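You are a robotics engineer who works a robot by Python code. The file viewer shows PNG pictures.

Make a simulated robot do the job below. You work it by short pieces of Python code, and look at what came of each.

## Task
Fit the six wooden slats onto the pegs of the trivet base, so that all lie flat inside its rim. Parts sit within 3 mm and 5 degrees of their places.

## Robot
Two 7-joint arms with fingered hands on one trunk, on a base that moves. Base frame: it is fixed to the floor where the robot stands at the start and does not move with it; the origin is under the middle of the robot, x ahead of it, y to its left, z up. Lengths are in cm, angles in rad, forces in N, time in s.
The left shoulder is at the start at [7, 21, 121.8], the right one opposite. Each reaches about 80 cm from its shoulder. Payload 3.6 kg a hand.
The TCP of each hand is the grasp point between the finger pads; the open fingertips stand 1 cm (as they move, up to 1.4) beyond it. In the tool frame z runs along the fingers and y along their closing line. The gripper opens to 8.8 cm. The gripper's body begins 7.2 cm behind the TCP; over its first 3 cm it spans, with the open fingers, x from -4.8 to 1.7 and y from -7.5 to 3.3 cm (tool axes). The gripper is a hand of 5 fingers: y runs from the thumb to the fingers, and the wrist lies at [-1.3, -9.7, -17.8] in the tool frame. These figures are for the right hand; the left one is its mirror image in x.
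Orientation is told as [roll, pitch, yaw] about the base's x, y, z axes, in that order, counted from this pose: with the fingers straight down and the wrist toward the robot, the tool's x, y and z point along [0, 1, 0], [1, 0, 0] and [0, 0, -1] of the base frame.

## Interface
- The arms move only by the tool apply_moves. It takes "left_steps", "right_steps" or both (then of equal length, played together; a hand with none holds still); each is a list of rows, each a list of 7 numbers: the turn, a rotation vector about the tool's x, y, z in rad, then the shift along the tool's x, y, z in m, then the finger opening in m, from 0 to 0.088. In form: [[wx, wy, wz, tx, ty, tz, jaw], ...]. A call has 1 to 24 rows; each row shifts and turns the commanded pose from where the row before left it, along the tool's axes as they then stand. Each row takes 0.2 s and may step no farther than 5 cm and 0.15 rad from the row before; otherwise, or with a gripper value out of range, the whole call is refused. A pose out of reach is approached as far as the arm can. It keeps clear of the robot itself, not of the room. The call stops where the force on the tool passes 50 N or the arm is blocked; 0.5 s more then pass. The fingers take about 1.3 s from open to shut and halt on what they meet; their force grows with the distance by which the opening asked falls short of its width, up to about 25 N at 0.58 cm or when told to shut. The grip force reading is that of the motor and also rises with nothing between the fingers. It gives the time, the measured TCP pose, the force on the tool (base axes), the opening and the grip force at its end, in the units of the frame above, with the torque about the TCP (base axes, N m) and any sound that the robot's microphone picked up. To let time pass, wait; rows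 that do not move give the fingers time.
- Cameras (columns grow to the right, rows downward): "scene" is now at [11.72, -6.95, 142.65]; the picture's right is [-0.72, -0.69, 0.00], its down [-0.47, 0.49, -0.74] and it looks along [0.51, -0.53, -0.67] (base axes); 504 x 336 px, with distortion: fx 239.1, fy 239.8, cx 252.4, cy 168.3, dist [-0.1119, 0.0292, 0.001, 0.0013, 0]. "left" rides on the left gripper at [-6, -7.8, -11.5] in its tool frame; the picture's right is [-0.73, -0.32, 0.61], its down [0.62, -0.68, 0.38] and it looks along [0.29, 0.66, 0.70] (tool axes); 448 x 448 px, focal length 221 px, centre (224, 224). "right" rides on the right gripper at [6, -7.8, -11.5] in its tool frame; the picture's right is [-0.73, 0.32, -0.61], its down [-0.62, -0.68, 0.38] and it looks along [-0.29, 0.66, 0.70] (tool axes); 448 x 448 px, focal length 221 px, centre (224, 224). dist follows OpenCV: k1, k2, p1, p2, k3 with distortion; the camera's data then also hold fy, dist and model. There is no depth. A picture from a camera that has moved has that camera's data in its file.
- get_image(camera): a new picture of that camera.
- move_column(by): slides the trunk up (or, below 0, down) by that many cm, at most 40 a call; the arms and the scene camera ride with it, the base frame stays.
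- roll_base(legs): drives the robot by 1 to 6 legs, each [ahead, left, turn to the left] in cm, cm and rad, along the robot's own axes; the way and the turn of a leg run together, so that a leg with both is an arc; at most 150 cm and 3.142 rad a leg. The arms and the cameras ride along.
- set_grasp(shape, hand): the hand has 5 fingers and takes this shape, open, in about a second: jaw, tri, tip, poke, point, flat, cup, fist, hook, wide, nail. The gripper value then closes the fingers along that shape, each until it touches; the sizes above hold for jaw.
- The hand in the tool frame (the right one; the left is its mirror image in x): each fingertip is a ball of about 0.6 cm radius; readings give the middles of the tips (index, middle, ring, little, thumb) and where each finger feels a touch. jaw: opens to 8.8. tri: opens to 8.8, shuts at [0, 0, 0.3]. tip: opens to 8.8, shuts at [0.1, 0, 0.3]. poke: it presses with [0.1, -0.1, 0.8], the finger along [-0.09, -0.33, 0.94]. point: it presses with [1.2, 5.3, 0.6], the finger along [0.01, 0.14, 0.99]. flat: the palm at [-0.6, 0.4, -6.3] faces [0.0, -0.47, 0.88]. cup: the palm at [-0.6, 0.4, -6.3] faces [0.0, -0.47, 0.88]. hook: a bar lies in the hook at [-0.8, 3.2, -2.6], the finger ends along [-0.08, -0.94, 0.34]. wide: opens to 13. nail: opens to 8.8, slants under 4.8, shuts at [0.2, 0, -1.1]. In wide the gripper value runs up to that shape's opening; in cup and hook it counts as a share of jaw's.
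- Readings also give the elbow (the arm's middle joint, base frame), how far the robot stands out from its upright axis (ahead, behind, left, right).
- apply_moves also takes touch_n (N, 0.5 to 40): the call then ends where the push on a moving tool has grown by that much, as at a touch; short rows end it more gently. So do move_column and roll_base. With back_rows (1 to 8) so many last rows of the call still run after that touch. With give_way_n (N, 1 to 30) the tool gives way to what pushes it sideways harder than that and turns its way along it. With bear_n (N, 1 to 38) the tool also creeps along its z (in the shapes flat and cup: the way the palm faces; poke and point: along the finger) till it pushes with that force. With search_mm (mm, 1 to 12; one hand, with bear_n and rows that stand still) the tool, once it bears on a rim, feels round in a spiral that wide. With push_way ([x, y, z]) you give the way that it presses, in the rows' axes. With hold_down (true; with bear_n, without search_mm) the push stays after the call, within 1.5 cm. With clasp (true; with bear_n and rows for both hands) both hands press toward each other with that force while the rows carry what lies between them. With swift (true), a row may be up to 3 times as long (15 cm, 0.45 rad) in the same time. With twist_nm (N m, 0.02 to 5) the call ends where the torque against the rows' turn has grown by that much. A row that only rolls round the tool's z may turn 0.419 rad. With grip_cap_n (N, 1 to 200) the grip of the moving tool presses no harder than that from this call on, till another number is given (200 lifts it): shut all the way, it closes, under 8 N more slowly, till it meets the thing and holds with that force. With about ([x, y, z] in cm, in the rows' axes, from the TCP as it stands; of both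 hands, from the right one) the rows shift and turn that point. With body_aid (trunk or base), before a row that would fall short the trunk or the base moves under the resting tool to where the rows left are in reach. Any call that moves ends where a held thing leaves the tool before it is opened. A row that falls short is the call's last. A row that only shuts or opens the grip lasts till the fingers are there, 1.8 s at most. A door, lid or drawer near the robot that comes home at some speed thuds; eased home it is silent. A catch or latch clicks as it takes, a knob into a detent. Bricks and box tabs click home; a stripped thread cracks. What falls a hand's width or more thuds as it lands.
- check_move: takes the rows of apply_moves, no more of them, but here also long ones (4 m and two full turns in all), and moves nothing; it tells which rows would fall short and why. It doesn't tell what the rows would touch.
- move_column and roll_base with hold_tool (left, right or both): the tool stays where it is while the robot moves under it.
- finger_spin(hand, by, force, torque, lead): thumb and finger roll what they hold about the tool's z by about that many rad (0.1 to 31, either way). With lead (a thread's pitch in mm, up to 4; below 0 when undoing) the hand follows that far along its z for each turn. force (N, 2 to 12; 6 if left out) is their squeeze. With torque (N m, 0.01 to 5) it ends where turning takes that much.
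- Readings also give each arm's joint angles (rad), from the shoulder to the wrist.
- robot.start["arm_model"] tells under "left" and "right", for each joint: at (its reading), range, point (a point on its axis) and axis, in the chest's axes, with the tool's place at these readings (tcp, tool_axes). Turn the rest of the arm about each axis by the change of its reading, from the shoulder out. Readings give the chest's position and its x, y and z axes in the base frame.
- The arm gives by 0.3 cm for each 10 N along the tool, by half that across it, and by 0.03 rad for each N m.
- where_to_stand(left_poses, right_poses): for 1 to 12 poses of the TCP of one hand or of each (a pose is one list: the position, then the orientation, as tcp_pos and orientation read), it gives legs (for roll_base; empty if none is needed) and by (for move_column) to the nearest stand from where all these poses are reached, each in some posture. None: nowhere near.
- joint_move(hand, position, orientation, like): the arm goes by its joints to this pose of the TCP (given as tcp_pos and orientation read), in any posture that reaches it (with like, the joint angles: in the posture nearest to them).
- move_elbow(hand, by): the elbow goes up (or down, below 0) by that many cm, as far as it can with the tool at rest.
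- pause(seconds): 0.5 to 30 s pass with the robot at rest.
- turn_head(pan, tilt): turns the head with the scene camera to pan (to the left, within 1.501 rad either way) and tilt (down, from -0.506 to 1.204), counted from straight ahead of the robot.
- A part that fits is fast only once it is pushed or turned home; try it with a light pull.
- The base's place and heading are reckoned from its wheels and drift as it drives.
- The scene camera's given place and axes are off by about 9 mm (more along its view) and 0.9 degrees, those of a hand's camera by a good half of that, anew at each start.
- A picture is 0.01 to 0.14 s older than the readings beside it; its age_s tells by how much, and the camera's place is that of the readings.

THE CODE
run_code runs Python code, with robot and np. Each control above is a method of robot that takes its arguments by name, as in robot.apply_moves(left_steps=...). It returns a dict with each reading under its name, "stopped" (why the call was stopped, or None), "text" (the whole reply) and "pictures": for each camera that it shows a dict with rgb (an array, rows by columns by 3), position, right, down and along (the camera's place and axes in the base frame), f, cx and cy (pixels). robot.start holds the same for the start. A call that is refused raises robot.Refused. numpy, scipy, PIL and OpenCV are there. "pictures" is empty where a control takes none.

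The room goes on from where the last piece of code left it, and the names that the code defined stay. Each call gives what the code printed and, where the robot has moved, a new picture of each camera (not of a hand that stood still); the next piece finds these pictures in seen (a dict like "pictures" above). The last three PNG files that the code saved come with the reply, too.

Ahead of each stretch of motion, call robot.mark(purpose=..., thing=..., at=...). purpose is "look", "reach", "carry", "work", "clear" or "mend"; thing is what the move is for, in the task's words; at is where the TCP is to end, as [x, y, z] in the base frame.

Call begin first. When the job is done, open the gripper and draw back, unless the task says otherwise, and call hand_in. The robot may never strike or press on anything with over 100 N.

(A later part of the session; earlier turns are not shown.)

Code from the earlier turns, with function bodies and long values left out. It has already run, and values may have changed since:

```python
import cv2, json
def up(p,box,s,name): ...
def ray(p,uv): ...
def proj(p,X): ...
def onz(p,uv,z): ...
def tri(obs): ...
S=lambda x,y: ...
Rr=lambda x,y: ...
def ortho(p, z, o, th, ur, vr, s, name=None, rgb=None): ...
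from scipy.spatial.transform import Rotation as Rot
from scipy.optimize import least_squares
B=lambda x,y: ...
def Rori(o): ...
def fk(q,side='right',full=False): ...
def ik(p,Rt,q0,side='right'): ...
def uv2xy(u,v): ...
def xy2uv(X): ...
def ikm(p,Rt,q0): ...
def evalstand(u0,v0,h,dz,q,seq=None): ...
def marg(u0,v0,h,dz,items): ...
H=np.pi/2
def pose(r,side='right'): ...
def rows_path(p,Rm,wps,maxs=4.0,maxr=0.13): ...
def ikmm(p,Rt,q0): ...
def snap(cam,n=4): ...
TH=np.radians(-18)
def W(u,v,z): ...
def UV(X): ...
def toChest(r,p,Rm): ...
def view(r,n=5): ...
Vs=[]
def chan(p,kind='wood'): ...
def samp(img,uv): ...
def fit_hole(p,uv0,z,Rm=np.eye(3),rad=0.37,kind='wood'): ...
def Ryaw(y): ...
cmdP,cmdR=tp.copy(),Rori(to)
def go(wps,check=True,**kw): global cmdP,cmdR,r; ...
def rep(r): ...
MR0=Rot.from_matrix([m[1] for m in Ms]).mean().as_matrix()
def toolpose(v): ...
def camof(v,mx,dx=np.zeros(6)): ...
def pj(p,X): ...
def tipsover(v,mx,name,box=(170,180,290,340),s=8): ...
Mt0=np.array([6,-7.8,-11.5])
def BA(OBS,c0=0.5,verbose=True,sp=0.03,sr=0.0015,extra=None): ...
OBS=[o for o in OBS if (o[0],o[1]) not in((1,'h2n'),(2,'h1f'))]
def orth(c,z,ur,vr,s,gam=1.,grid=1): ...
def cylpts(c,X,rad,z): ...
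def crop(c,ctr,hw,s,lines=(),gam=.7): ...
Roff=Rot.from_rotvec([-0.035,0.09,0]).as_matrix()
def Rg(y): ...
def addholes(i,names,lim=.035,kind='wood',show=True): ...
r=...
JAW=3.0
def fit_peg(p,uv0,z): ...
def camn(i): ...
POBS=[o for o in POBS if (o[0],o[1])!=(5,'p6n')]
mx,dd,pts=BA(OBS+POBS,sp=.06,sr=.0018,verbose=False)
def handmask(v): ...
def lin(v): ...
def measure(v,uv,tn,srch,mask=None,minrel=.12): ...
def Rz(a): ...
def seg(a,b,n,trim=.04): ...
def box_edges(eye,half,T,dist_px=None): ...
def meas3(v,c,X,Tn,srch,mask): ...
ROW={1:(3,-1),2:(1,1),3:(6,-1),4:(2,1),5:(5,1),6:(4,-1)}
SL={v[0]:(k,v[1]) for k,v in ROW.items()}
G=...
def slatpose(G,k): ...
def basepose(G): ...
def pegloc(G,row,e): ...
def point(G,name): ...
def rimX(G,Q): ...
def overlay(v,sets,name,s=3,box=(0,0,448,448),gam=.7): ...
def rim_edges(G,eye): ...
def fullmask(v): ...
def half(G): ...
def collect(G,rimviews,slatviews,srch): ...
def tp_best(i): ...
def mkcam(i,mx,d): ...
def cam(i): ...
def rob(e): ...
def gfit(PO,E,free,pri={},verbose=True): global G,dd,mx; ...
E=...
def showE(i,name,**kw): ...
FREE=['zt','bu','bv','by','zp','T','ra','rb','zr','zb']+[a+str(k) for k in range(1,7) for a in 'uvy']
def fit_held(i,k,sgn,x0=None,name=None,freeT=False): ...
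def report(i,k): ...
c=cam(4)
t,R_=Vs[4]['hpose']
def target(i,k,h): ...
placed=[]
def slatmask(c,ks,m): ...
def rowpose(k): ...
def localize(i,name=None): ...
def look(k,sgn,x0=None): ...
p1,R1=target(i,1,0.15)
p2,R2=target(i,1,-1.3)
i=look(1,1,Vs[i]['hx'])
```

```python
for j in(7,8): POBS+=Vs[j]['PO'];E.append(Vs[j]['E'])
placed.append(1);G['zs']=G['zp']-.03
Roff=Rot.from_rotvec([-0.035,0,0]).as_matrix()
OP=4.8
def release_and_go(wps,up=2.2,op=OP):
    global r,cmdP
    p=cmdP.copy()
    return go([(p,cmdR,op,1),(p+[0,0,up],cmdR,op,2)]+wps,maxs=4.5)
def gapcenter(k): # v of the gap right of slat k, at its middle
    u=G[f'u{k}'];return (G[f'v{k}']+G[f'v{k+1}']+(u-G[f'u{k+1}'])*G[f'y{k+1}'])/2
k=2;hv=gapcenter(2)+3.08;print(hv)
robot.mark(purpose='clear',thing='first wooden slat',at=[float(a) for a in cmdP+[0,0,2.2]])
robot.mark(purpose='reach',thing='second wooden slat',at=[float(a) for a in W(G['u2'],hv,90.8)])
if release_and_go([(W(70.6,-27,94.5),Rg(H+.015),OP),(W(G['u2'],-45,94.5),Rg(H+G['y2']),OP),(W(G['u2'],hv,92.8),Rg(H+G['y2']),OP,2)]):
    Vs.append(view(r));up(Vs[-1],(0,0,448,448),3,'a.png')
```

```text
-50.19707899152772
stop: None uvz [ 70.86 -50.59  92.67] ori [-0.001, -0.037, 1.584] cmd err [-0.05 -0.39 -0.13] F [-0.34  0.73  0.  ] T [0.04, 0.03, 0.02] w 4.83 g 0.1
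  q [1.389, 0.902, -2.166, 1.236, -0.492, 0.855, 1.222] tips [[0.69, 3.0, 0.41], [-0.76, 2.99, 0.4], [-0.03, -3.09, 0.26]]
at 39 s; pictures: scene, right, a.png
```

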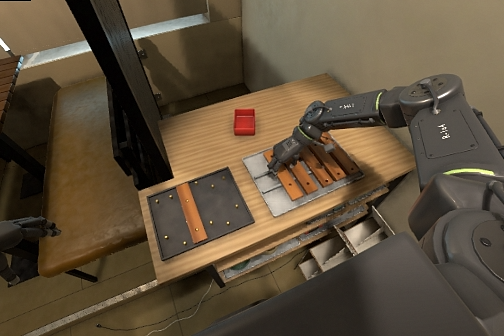

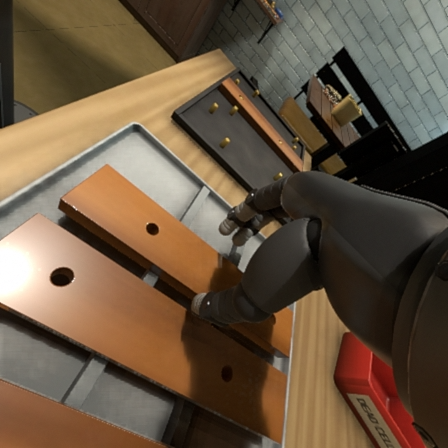

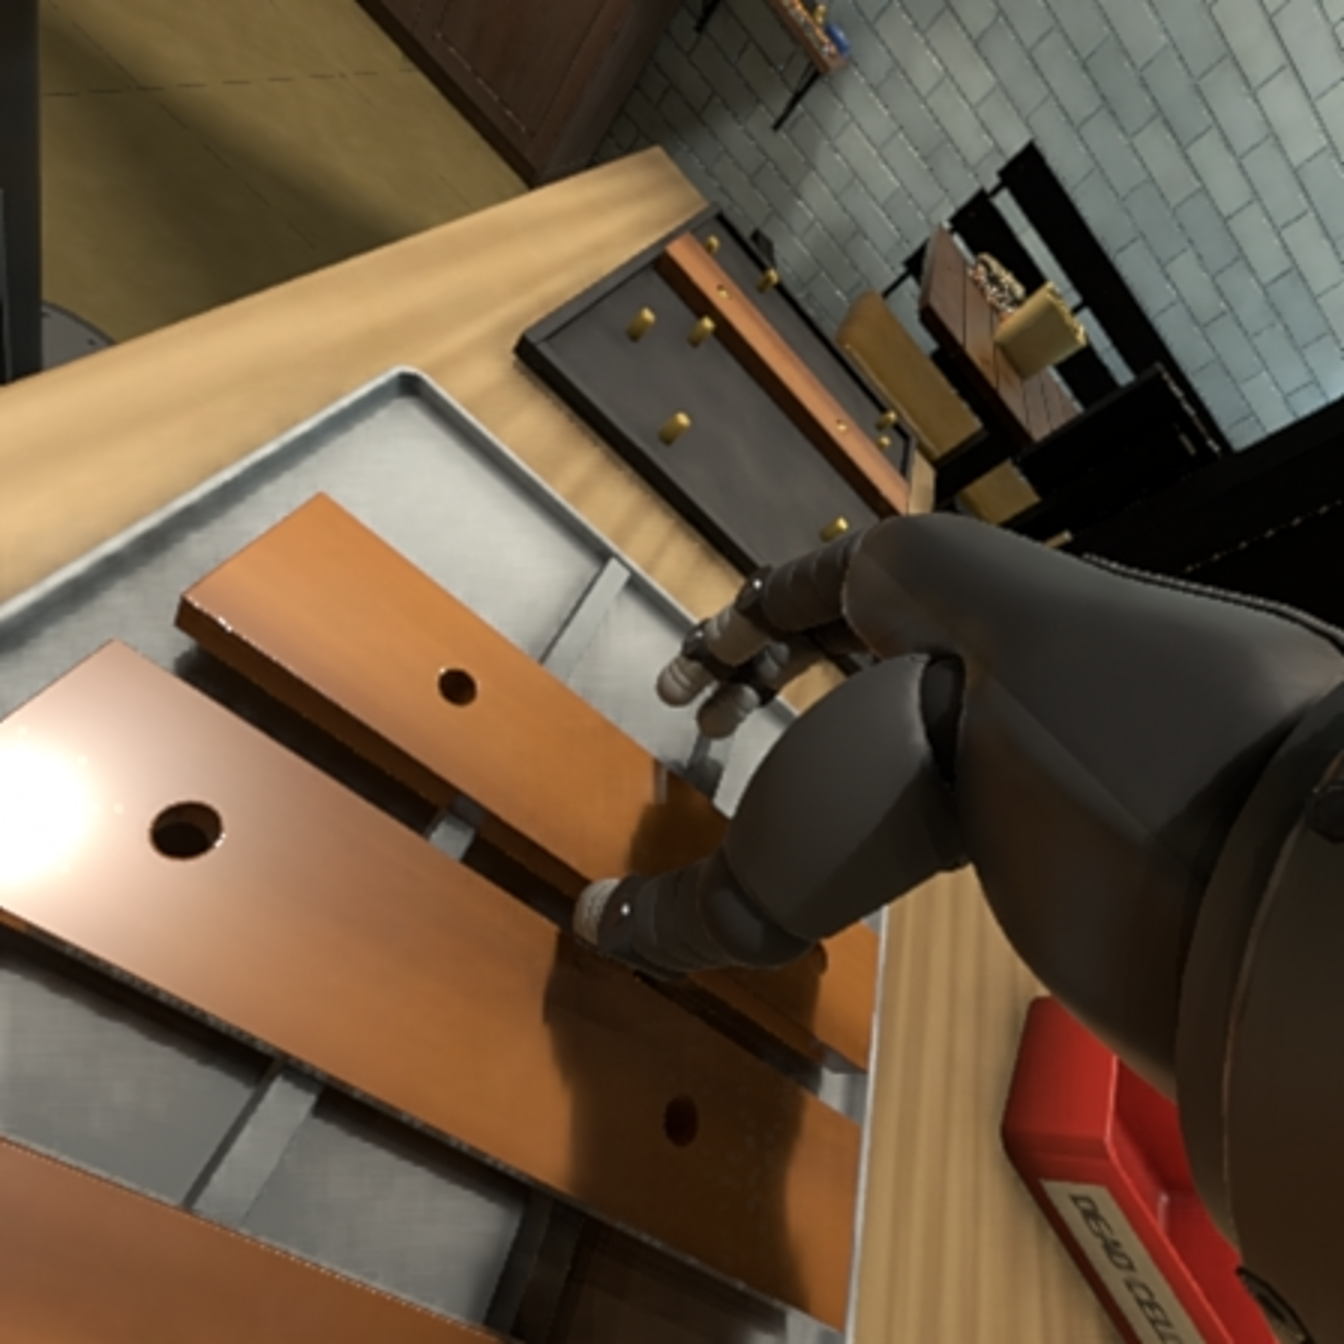

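```python
def loc_tray(i,ks,name='a.png'):
    v=Vs[i];d=np.zeros(6);an=np.linspace(0,2*np.pi,20,endpoint=False);mask=handmask(v);ds={k:np.zeros(3) for k in ks}
    def sp_(k,e): 
        return W(G[f'u{k}']+e[0],G[f'v{k}']+e[1],G['zt']),Rz(TH+G[f'y{k}']+e[2])
    for srch in(6,3,2):
        c=mkcam(i,mx,d);M=[]
        for k in ks:
            t,Rm=sp_(k,ds[k]);Q,T_=box_edges(Rm.T@(c['position']-t),half(G)[:2],G['T']);top=Q[:,2]==0;Xl=(Q*half(G))[top];T_=T_[top]
            for e in 'fn':
                Xl=np.vstack([Xl,np.array([G[e+str(k)],0,0])+.462*np.c_[np.cos(an),np.sin(an),0*an]]);T_=np.vstack([T_,np.c_[-np.sin(an),np.cos(an),0*an]])
            m,nn,ok=meas3(v,c,t+Xl@Rm.T,T_@Rm.T,srch,mask);M.append((k,Xl[ok],m[ok],nn[ok]))
        def f(x,raw=False):
            c=mkcam(i,mx,x[:6]);a=[]
            for j,(k,Xl,m,nn) in enumerate(M):
                t,Rm=sp_(k,x[6+3*j:9+3*j]);a.append(((pj(c,t+Xl@Rm.T)-m)*nn).sum(1))
            if raw:return a
            return np.r_[.4*rob(np.concatenate(a)/(.1*srch)),x[:3]/.06,x[3:6]/.0015,(x[6:].reshape(-1,3)/[.03,.06,.003]).ravel()]
        s=least_squares(f,np.r_[d,np.ravel([ds[k] for k in ks])],x_scale='jac');d=s.x[:6];ds=dict(zip(ks,s.x[6:].reshape(-1,3)))
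    dd[i]=d;c=cam(i);print('d',UV(d[:3])[0],(d[3:]*1000).round(1),{k:e.round(3).tolist() for k,e in ds.items()},[(len(a),round(float(np.median(np.abs(a))),2)) for a in f(s.x,True)])
    for k in ks:
        G[f'u{k}']+=ds[k][0];G[f'v{k}']+=ds[k][1];G[f'y{k}']+=ds[k][2]
    print('TCP',UV(c['T'])[0],'est-cmd',UV(c['T']-cmdP)[0],Rot.from_matrix(c['RT']@cmdR.T).as_rotvec().round(4).tolist(),'tips',UV(c['T']+c['tips'][[0,1,4]]@c['RT'].T).round(2).tolist())
    S_=[]
    for k,Xl,m,nn in M:
        t,Rm=slatpose(G,k);S_+=[(m,(255,0,0)),(pj(c,t+Xl@Rm.T),(0,255,0))]
    overlay(v,S_,name);return c
Gtray=dict(G)
c=loc_tray(len(Vs)-1,[2,3]);print(gapcenter(2),G['v2']-G['v3']-4)
```

```text
d [-0.1  -0.03  0.01] [ 1.3  0.3 -0.9] {2: [-0.011, 0.013, 0.0], 3: [0.037, 0.015, 0.001]} [(113, 0.15), (94, 0.13)]
TCP [ 70.83 -50.64  92.65] est-cmd [-0.09 -0.44 -0.15] [0.0011, -0.0016, -0.0067] tips [[70.1, -47.63, 92.35], [71.55, -47.63, 92.36], [70.9, -53.72, 92.27]]
-53.263745167468436 1.3051190966182418
at 39 s; pictures: a.png
```

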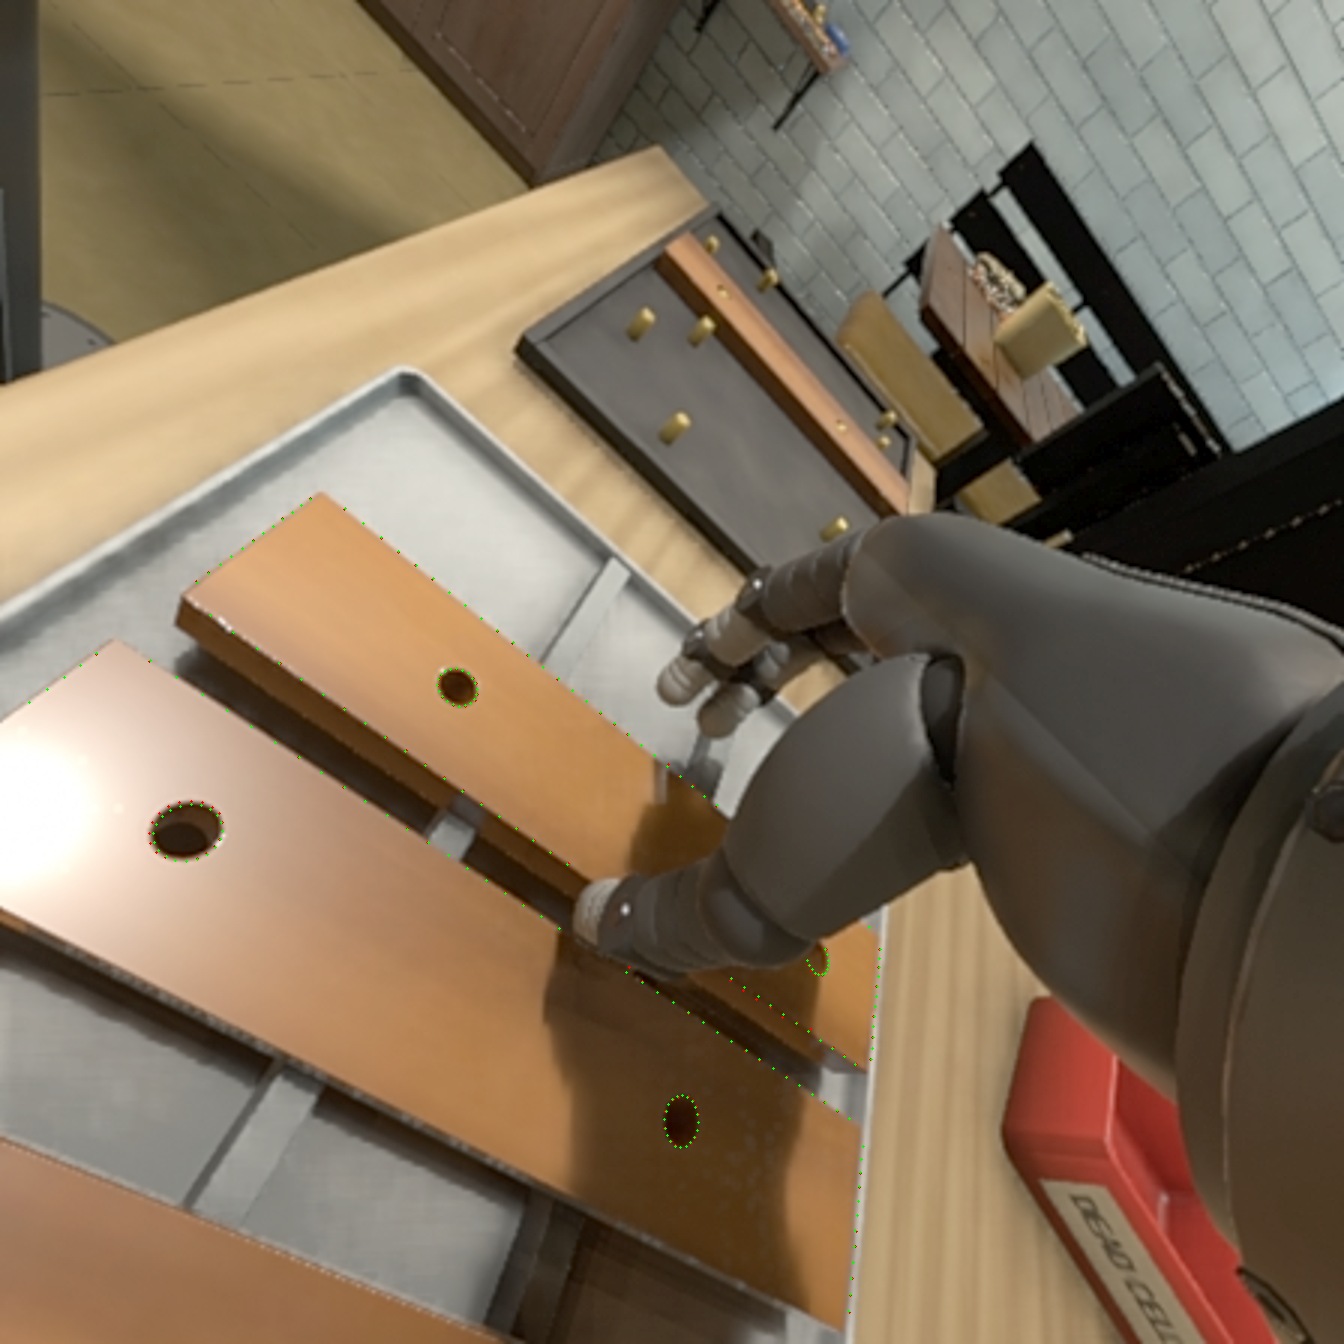

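```python
def pick(c,k,yaw,digit,shift,zoff=.06):
    """digit: 'thumb' or 'fingers' goes in the right-hand gap, None: free on both sides"""
    global r
    tips=c['tips'][[0,1,4]];Rt=Rg(yaw+G[f'y{k}']);R1=Rt@c['RT'].T@cmdR;off=cmdP-c['T']
    rel=UV(tips@Rt.T)
    if digit is None: v0=G[f'v{k}']
    else: v0=gapcenter(k)-(rel[2,1] if digit=='thumb' else rel[:2,1].mean())
    u=G[f'u{k}'];low=(rel[2,2] if digit=='thumb' else rel[:2,2].min())
    a=W(u,v0,G['zt']+.35-low)+off;b=W(u,v0+shift,G['zt']+zoff)+off
    a0=a+[0,0,.5]
    go([(a0,R1,OP,1),(a,R1,OP,1),(b,R1,OP,2)],touch_n=5,check=False)
    if r['stopped'] is not None: return False
    r=robot.apply_moves(right_steps=[[0,0,0,0,0,0,JAW/100]]*2,grip_cap_n=16);rep(r);print(r.get('right_touch'))
    return True
if pick(c,2,H,'thumb',.42):
    v=view(r);v['held']=1;Vs.append(v);i=len(Vs)-1;fit_held(i,2,-1,name='a.png')
```

```text
stop: None uvz [ 71.11 -49.46  90.93] ori [-0.001, -0.034, 1.594] cmd err [ 0.12 -0.13  0.01] F [-0.16  0.16  0.7 ] T [0.0, -0.02, 0.0] w 4.82 g 0.1
  q [1.335, 0.855, -2.149, 1.192, -0.478, 0.836, 1.201] tips [[0.69, 3.0, 0.41], [-0.76, 2.99, 0.4], [-0.03, -3.09, 0.26]]
stop: None uvz [ 71.   -49.43  90.8 ] ori [-0.001, -0.034, 1.594] cmd err [ 0.01 -0.1  -0.12] F [ 0.57 -0.45  0.  ] T [0.02, 0.02, -0.02] w 3.13 g 10.4
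  q [1.335, 0.853, -2.149, 1.19, -0.478, 0.838, 1.201] tips [[0.79, 2.24, 0.25], [-0.77, 2.26, 0.41], [-0.02, -2.52, 0.25]]
[[0.8, 1.93, 0.27], [-0.85, 1.88, 0.41], None, None, [0.05, -2.16, 0.33]]
held 10 [0.078, -0.07, 0.044] [0.0071, 0.004, -0.0094, 0.0002] r 0.464 n 89 med 0.08 [0.08] sd [0.007, 0.01, 0.014, 0.004, 0.002, 0.001]
at 43 s; pictures: scene, right, a.png
```

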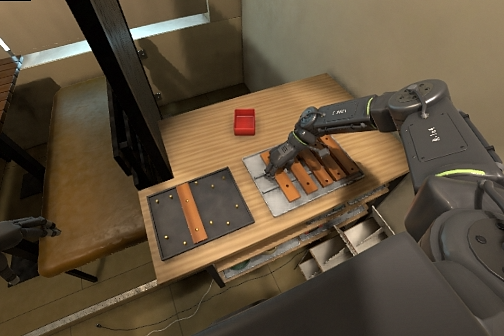

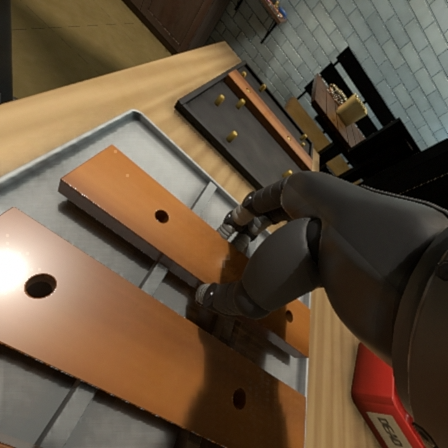

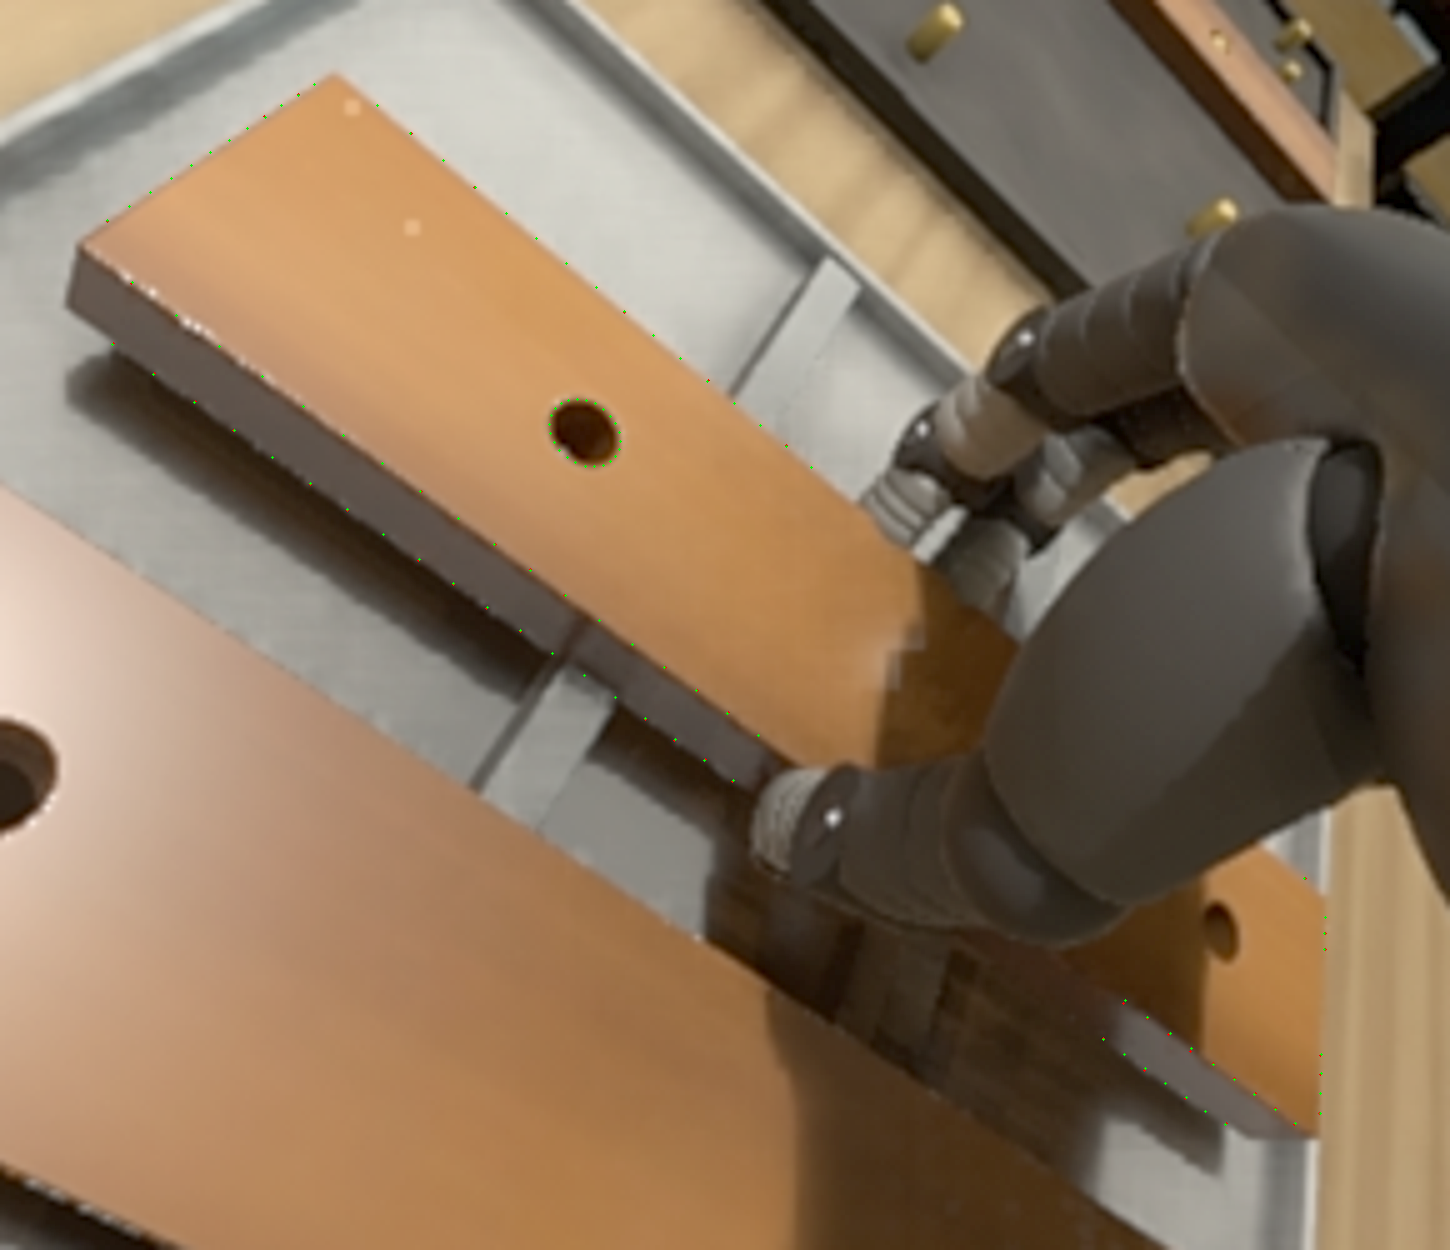

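```python
JAW=2.5
def nominal(i,k,h):
    t,R_=Vs[i]['hpose'];row,s=ROW[k];bt,bR=basepose(G)
    Rs=bR@np.diag([s,s,1.]);ts=bt+bR@[0,(3.5-row)*G['pitch'],G['zp']+h+G['T']]
    RT=Rs@R_.T;return ts-RT@t,RT
def localize(i,name=None):
    v=Vs[i];dd[i]=np.zeros(6)
    for srch in(5,2.5):
        c=cam(i);mask=fullmask(v);pm=cv2.dilate(slatmask(c,placed,np.zeros_like(mask)),np.ones((7,7),np.uint8));mask2=mask|pm;PO=[]
        for row in range(1,7):
            mk=mask if SL[row][0] in placed else mask2
            for e in 'nf':
                n=f'p{row}{e}';X=point(G,n);uv=pj(c,X)[0];q=uv.round().astype(int)
                if (X-c['position'])@c['along']<3 or q.min()<7 or q.max()>440 or mk[q[1]-2:q[1]+3,q[0]-2:q[0]+3].any():continue
                if SL[row][0] in placed and np.linalg.norm(X-c['position'])>21:continue
                g=fit_peg(c,uv,X[2])
                if g is not None and g[2]<.02 and .24<g[1]<.33:PO.append((i,n,g[0]))
        t,Rm=basepose(G);Q,T_=rim_edges(G,Rm.T@(c['position']-t));X=rimX(G,Q)
        m,nn,ok=meas3(v,c,X,T_@Rm.T,srch,mask2);X,m,nn,Q=X[ok],m[ok],nn[ok],Q[ok]
        PX=np.array([point(G,o[1]) for o in PO]).reshape(-1,3);Puv=np.array([o[2] for o in PO]).reshape(-1,2)
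        def f(d,raw=False):
            c=mkcam(i,mx,d);a=(pj(c,PX)-Puv).ravel();b=((pj(c,X)-m)*nn).sum(1)
            if raw:return a,b
            return np.r_[rob(a/(.06*srch)),.35*rob(b/(.08*srch)),d[:3]/.05,d[3:]/.0014]
        s=least_squares(f,dd[i],x_scale='jac');dd[i]=s.x
    a,b=f(s.x,True);sd=np.sqrt(np.diag(np.linalg.inv(s.jac.T@s.jac)))
    print('loc',i,[o[1] for o in PO],a.round(2).tolist(),'rim',len(b),'%.2f'%np.median(np.abs(b)),'d',UV(s.x[:3])[0].round(3).tolist(),(s.x[3:]*1000).round(1).tolist(),'sd',sd[:3].round(3).tolist())
    v['PO']=PO;v['E']=(i,'rim',Q,m,nn)
    if name:
        c=cam(i);S_=[(m,(255,0,0)),(pj(c,X),(0,255,0)),(pj(c,[point(G,f'p{a}{e}') for a in range(1,7) for e in 'nf']),(0,0,255))]
        if 'hpose' in v:
            t,R_=v['hpose'];t=c['T']+c['RT']@t;R_=c['RT']@R_;Q,_=box_edges(R_.T@(c['position']-t),half(G)[:2],G['T']);S_.append((pj(c,t+(Q*half(G))@R_.T),(0,255,255)))
        overlay(v,S_,name)
HELD=np.array([(168,548),(335,425),(965,915),(965,1095),(890,1095),(165,592)])/3
p1,R1=nominal(i,2,.55);print(UV(p1))
robot.mark(purpose='carry',thing='second wooden slat',at=[float(a) for a in p1-[0,0,1.5]])
q0=UV(cmdP)[0];q1=UV(p1)[0]
if go([(cmdP+[0,0,2.2],cmdR,JAW,2),(W(q0[0],q0[1]+6,94.5),cmdR,JAW),(W(q1[0],q1[1]-4,94.2),R1,JAW),(p1+[0,0,1.2],R1,JAW,1),(p1,R1,JAW,2)]):
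    i=look(2,-1,Vs[i]['hx'])
```

```text
[[ 70.43 -10.75  91.78]]
stop: None uvz [ 70.41 -10.64  91.82] ori [0.0, -0.04, 1.567] cmd err [-0.02  0.11  0.04] F [-0.22 -0.28  0.  ] T [0.01, -0.01, -0.04] w 3.24 g 15.9
  q [1.424, 0.009, -2.299, 1.187, -0.501, 0.311, 1.932] tips [[0.65, 2.22, 0.24], [-0.69, 2.2, 0.26], [0.12, -2.46, 0.19]]
held 11 [0.093, -0.053, 0.095] [-0.0126, 0.0166, 0.026, 0.0003] r 0.470 n 102 med 0.07 [0.05] sd [0.007, 0.01, 0.014, 0.004, 0.002, 0.001]
loc 11 ['p2n', 'p2f'] [0.03, -0.0, -0.0, -0.0] rim 12 0.08 d [0.064, 0.063, -0.009] [0.1, -0.1, -0.1] sd [0.007, 0.007, 0.013]
hole bottom - peg top f [-0.027, -0.178, 0.349]
hole bottom - peg top n [-0.02, 0.322, 0.57]
tilt [0.0172, -0.0174, 0.9997] TCP est - cmd [0.015, 0.079, -0.02] [-0.0015, 0.0045, -0.0056]
at 47 s; pictures: scene, right, a.png
```

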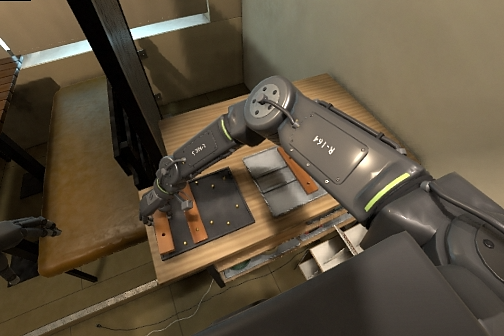

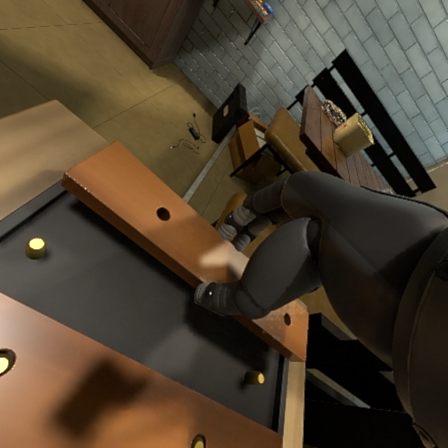

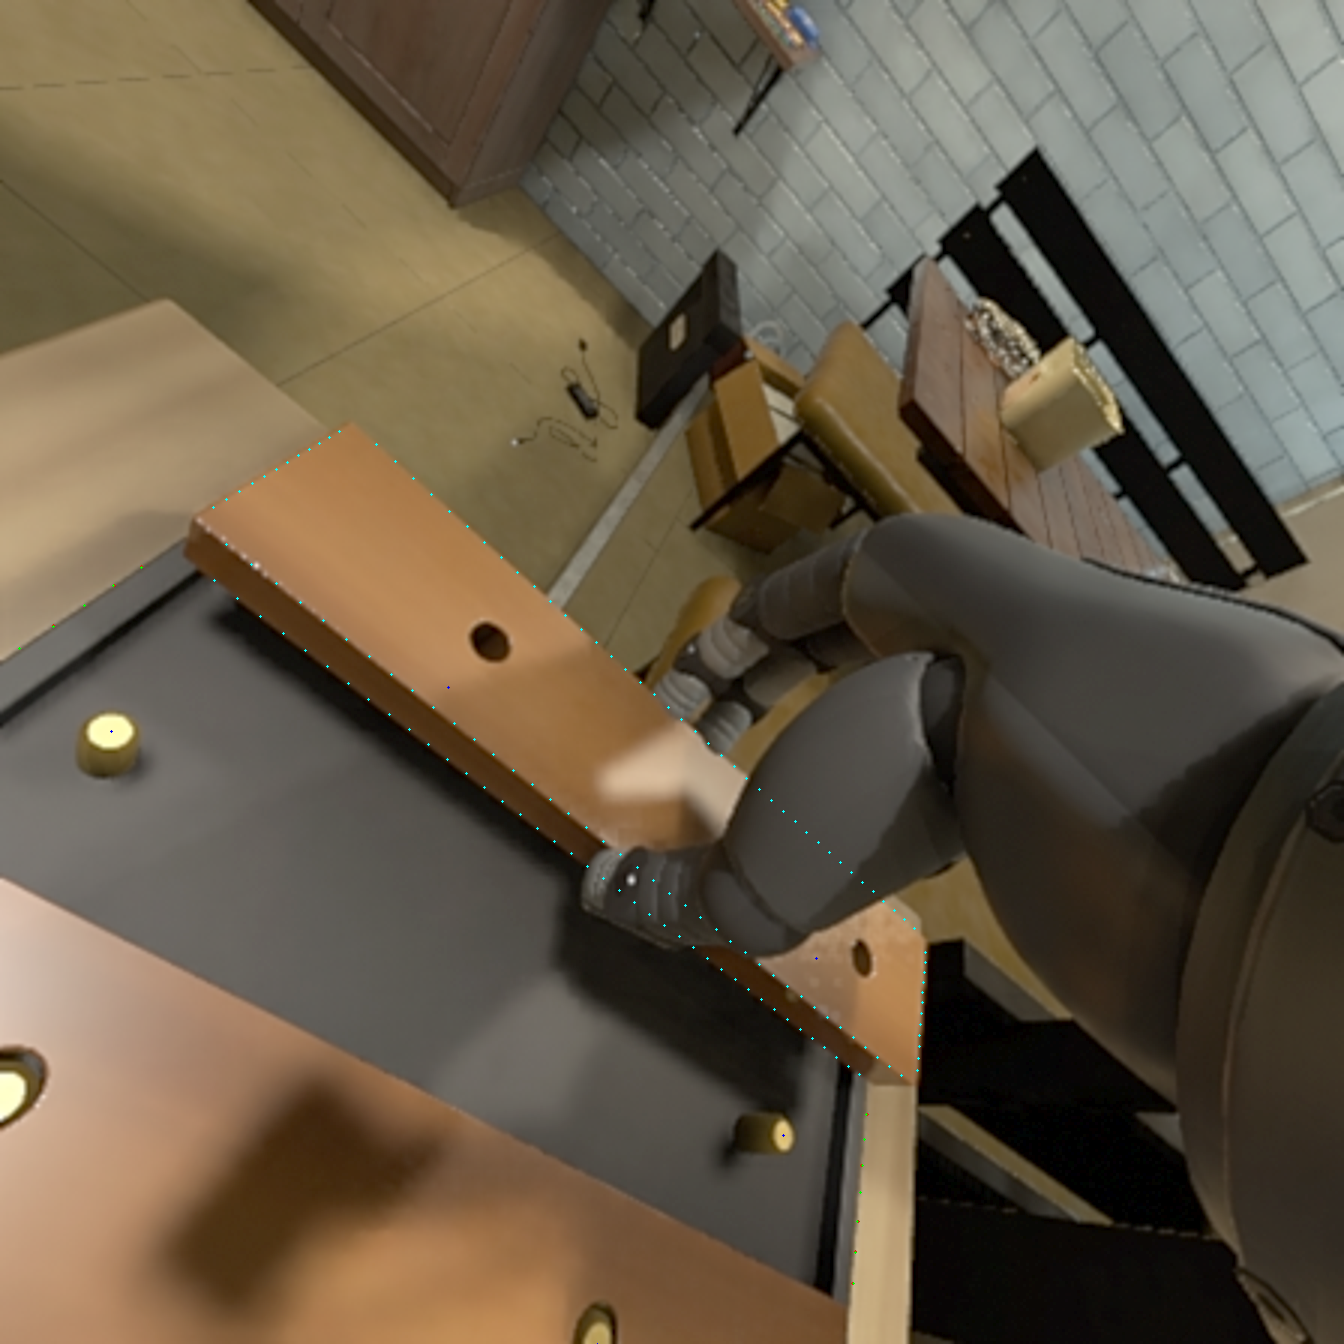

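```python
p1,R1=target(i,2,0.2)
go([(p1,R1,JAW,2)],touch_n=3,check=False)
i=look(2,-1,Vs[i]['hx'])
```

```text
stop: None uvz [ 70.56 -10.8   91.5 ] ori [-0.018, -0.028, 1.612] cmd err [0.14 0.04 0.  ] F [ 0.44 -0.07 -1.  ] T [0.02, 0.0, 0.01] w 3.11 g 15.9
  q [1.419, 0.007, -2.297, 1.175, -0.518, 0.333, 1.897] tips [[0.65, 2.17, 0.38], [-0.78, 2.3, 0.42], [-0.03, -2.4, 0.14]]
held 12 [0.039, -0.056, 0.08] [-0.0004, 0.0009, -0.007, -0.0002] r 0.470 n 100 med 0.06 [0.06] sd [0.007, 0.009, 0.013, 0.004, 0.002, 0.001]
loc 12 ['p2n', 'p2f'] [-0.01, -0.01, -0.01, -0.0] rim 17 0.03 d [-0.005, -0.007, 0.019] [-0.1, -0.2, -0.0] sd [0.007, 0.007, 0.012]
hole bottom - peg top f [0.166, 0.111, 0.414]
hole bottom - peg top n [0.182, -0.343, 0.182]
tilt [-0.0189, 0.007, 0.9998] TCP est - cmd [0.111, -0.071, 0.041] [0.0025, 0.001, -0.0014]
at 49 s; pictures: scene, a.png
```

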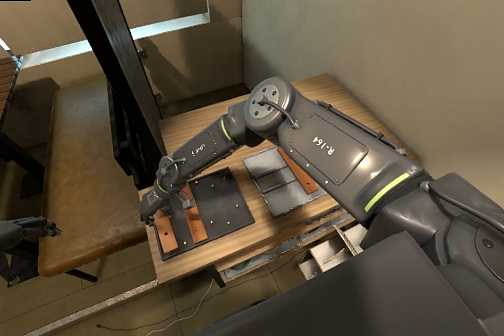

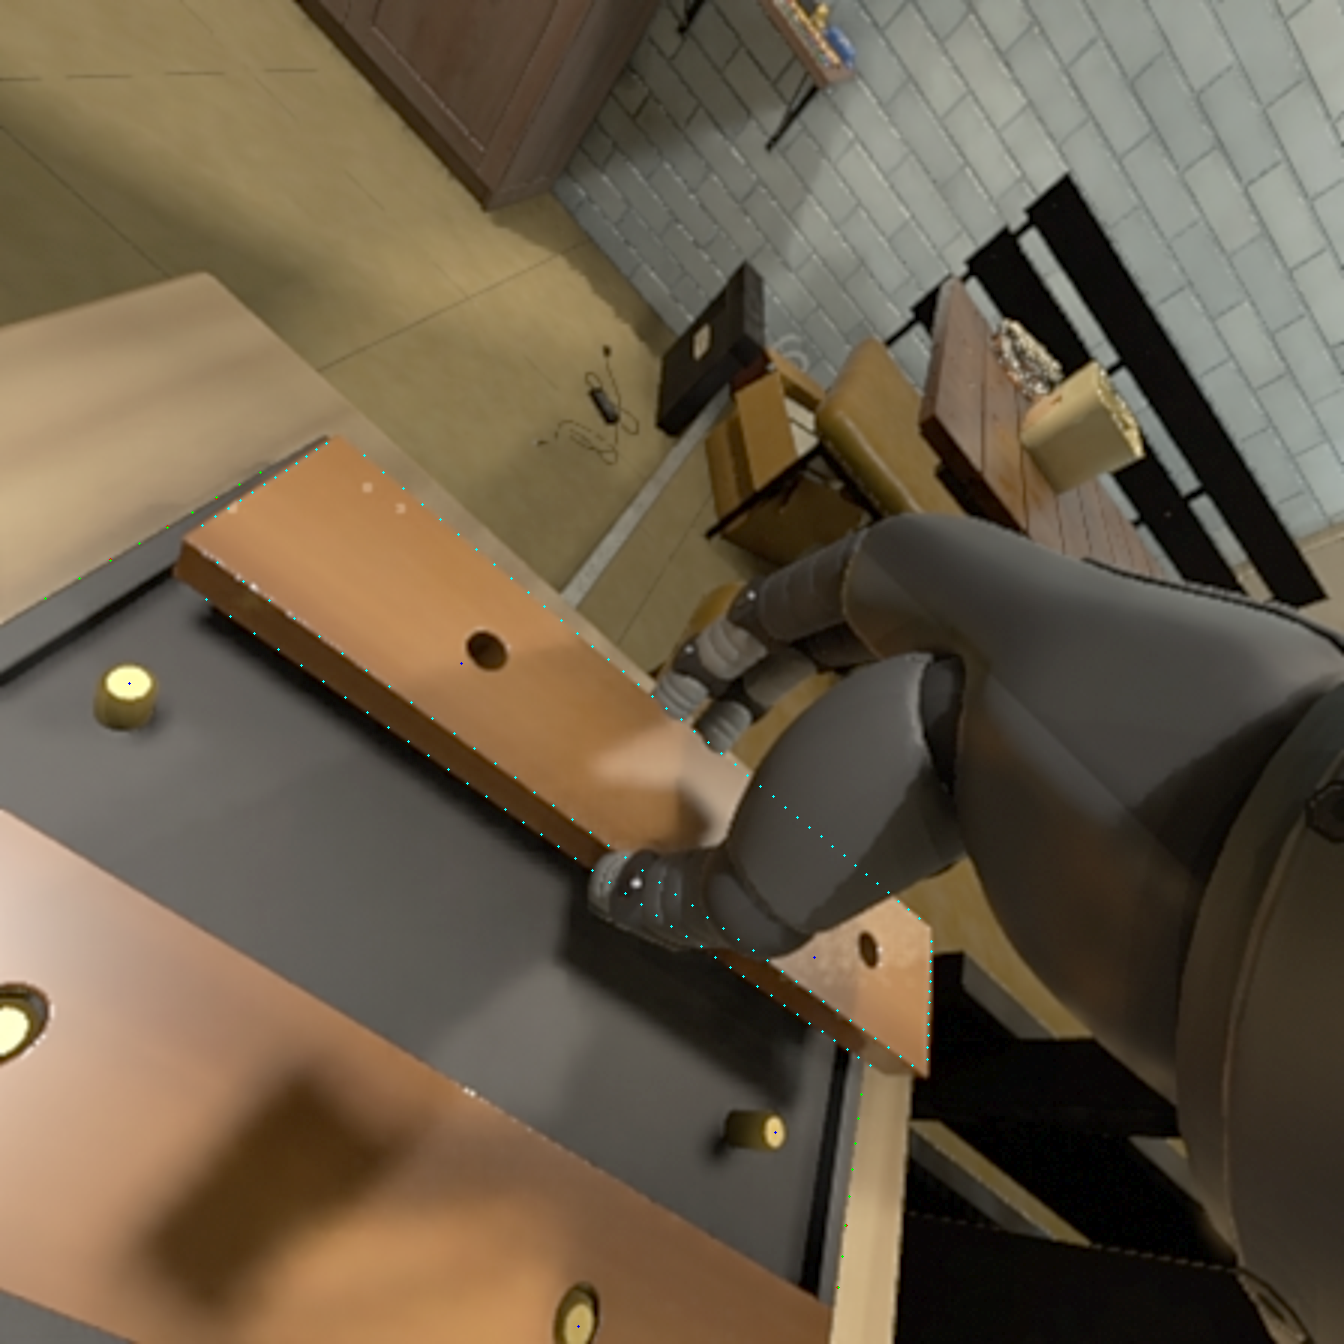

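```python
p1,R1=target(i,2,0.22)
go([(p1,R1,JAW,2)],touch_n=3,check=False)
i=look(2,-1,Vs[i]['hx'])
```

```text
stop: None uvz [ 70.35 -10.75  91.43] ori [0.0, -0.035, 1.577] cmd err [ 0.08 -0.05 -0.01] F [-0.15  0.48 -1.2 ] T [-0.02, -0.02, 0.0] w 3.11 g 16.0
  q [1.417, 0.009, -2.3, 1.178, -0.504, 0.321, 1.922] tips [[0.65, 2.17, 0.38], [-0.78, 2.3, 0.42], [-0.03, -2.4, 0.14]]
held 13 [0.033, -0.051, 0.088] [-0.002, 0.0003, -0.0086, -0.0001] r 0.470 n 98 med 0.07 [0.05] sd [0.007, 0.009, 0.014, 0.005, 0.002, 0.001]
loc 13 ['p2n', 'p2f'] [-0.01, 0.04, 0.06, -0.01] rim 12 0.07 d [0.039, -0.062, 0.034] [-0.3, -0.4, 0.9] sd [0.007, 0.007, 0.013]
hole bottom - peg top f [0.053, -0.031, 0.258]
hole bottom - peg top n [0.053, -0.092, 0.237]
tilt [-0.0017, -0.0014, 1.0] TCP est - cmd [0.156, -0.145, 0.073] [0.002, 0.0, 0.0018]
at 50 s; pictures: scene, a.png
```

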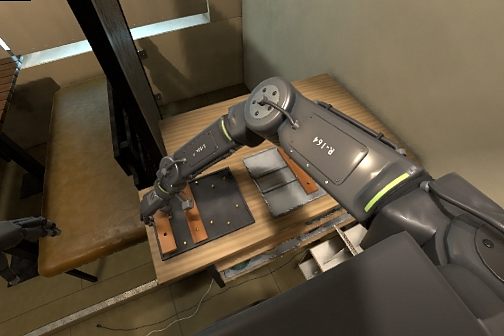

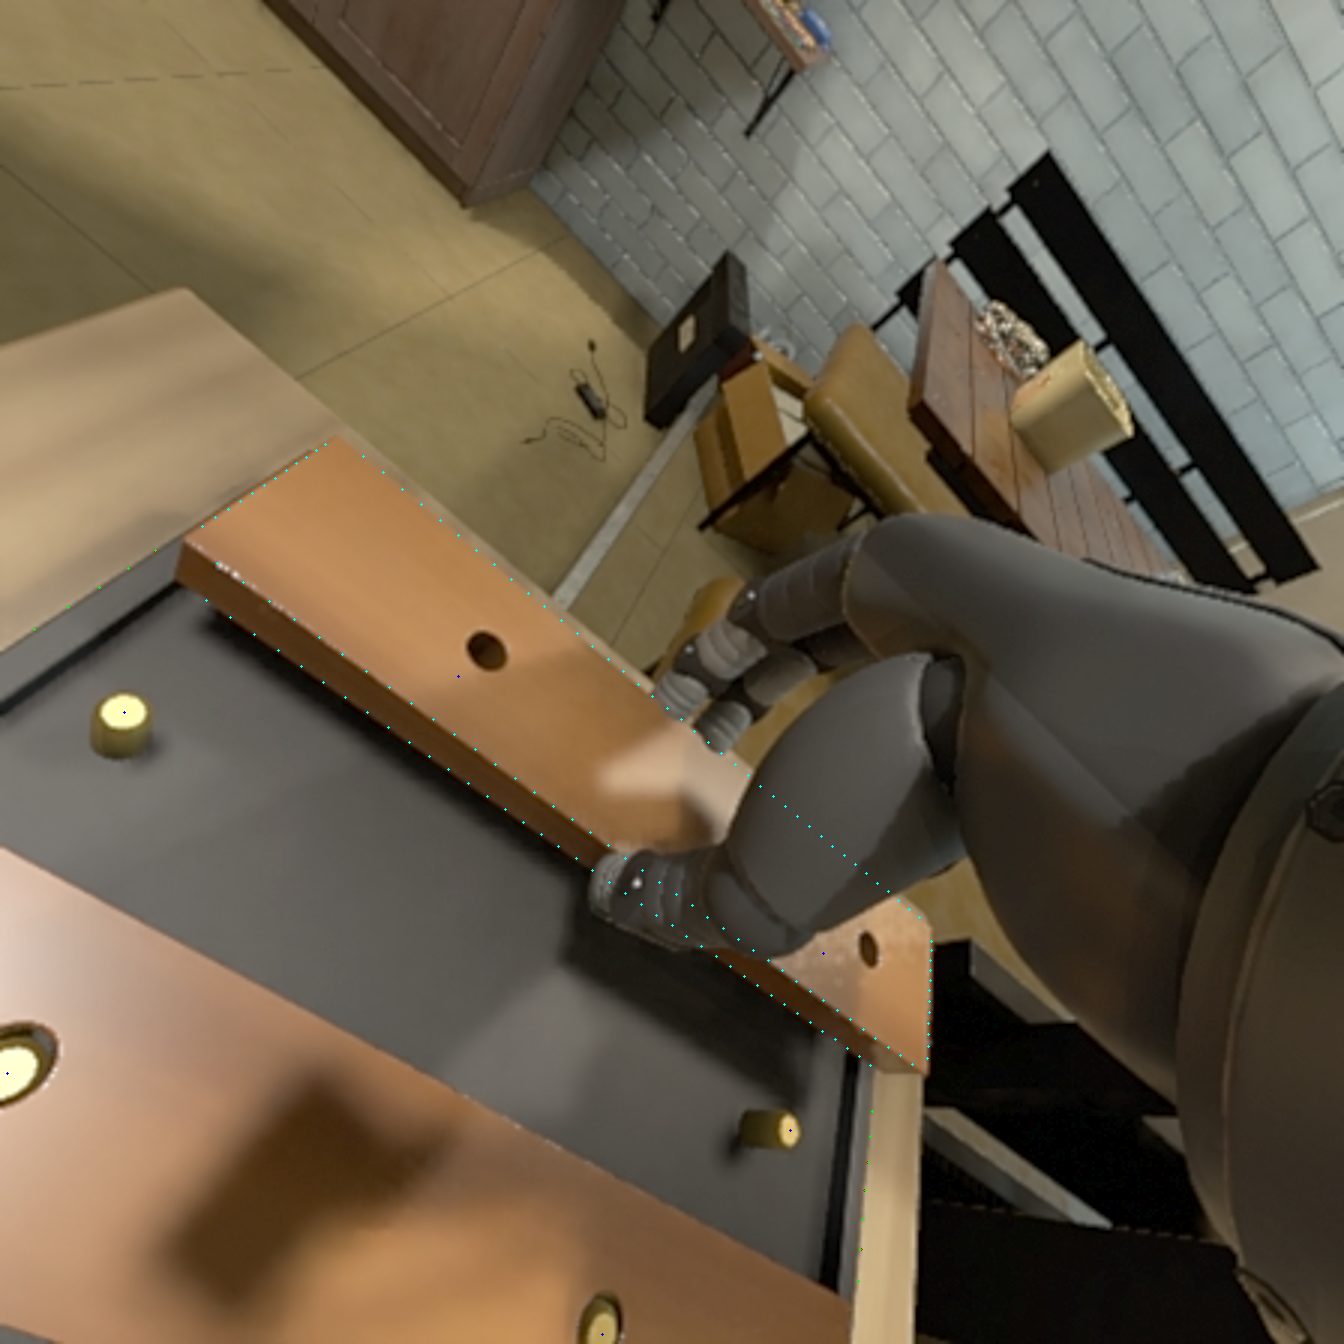

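```python
go([(cmdP-[0,0,1.3],cmdR,JAW,5)],touch_n=3,check=False)
i=look(2,-1,Vs[i]['hx'])
```

```text
stop: None uvz [ 70.31 -10.75  90.17] ori [-0.002, -0.033, 1.576] cmd err [ 0.04 -0.05  0.03] F [ 0.53 -0.67 -0.4 ] T [0.01, -0.01, 0.05] w 3.11 g 16.0
  q [1.377, -0.002, -2.292, 1.134, -0.506, 0.328, 1.899] tips [[0.65, 2.17, 0.38], [-0.78, 2.3, 0.42], [-0.03, -2.4, 0.14]]
held 14 [0.025, -0.072, 0.067] [0.0039, 0.0012, -0.0113, 0.0007] r 0.466 n 90 med 0.10 [0.14] sd [0.007, 0.011, 0.015, 0.005, 0.002, 0.001]
loc 14 ['p2n', 'p2f'] [0.03, 0.01, 0.04, 0.01] rim 18 0.08 d [0.031, 0.028, 0.07] [-0.0, 0.2, -0.0] sd [0.005, 0.006, 0.011]
hole bottom - peg top f [-0.047, 0.054, -1.018]
hole bottom - peg top n [-0.047, -0.014, -1.016]
tilt [0.0002, 0.0055, 1.0] TCP est - cmd [0.051, -0.034, 0.091] [0.0014, 0.0013, -0.0002]
at 51 s; pictures: scene, right, a.png
```

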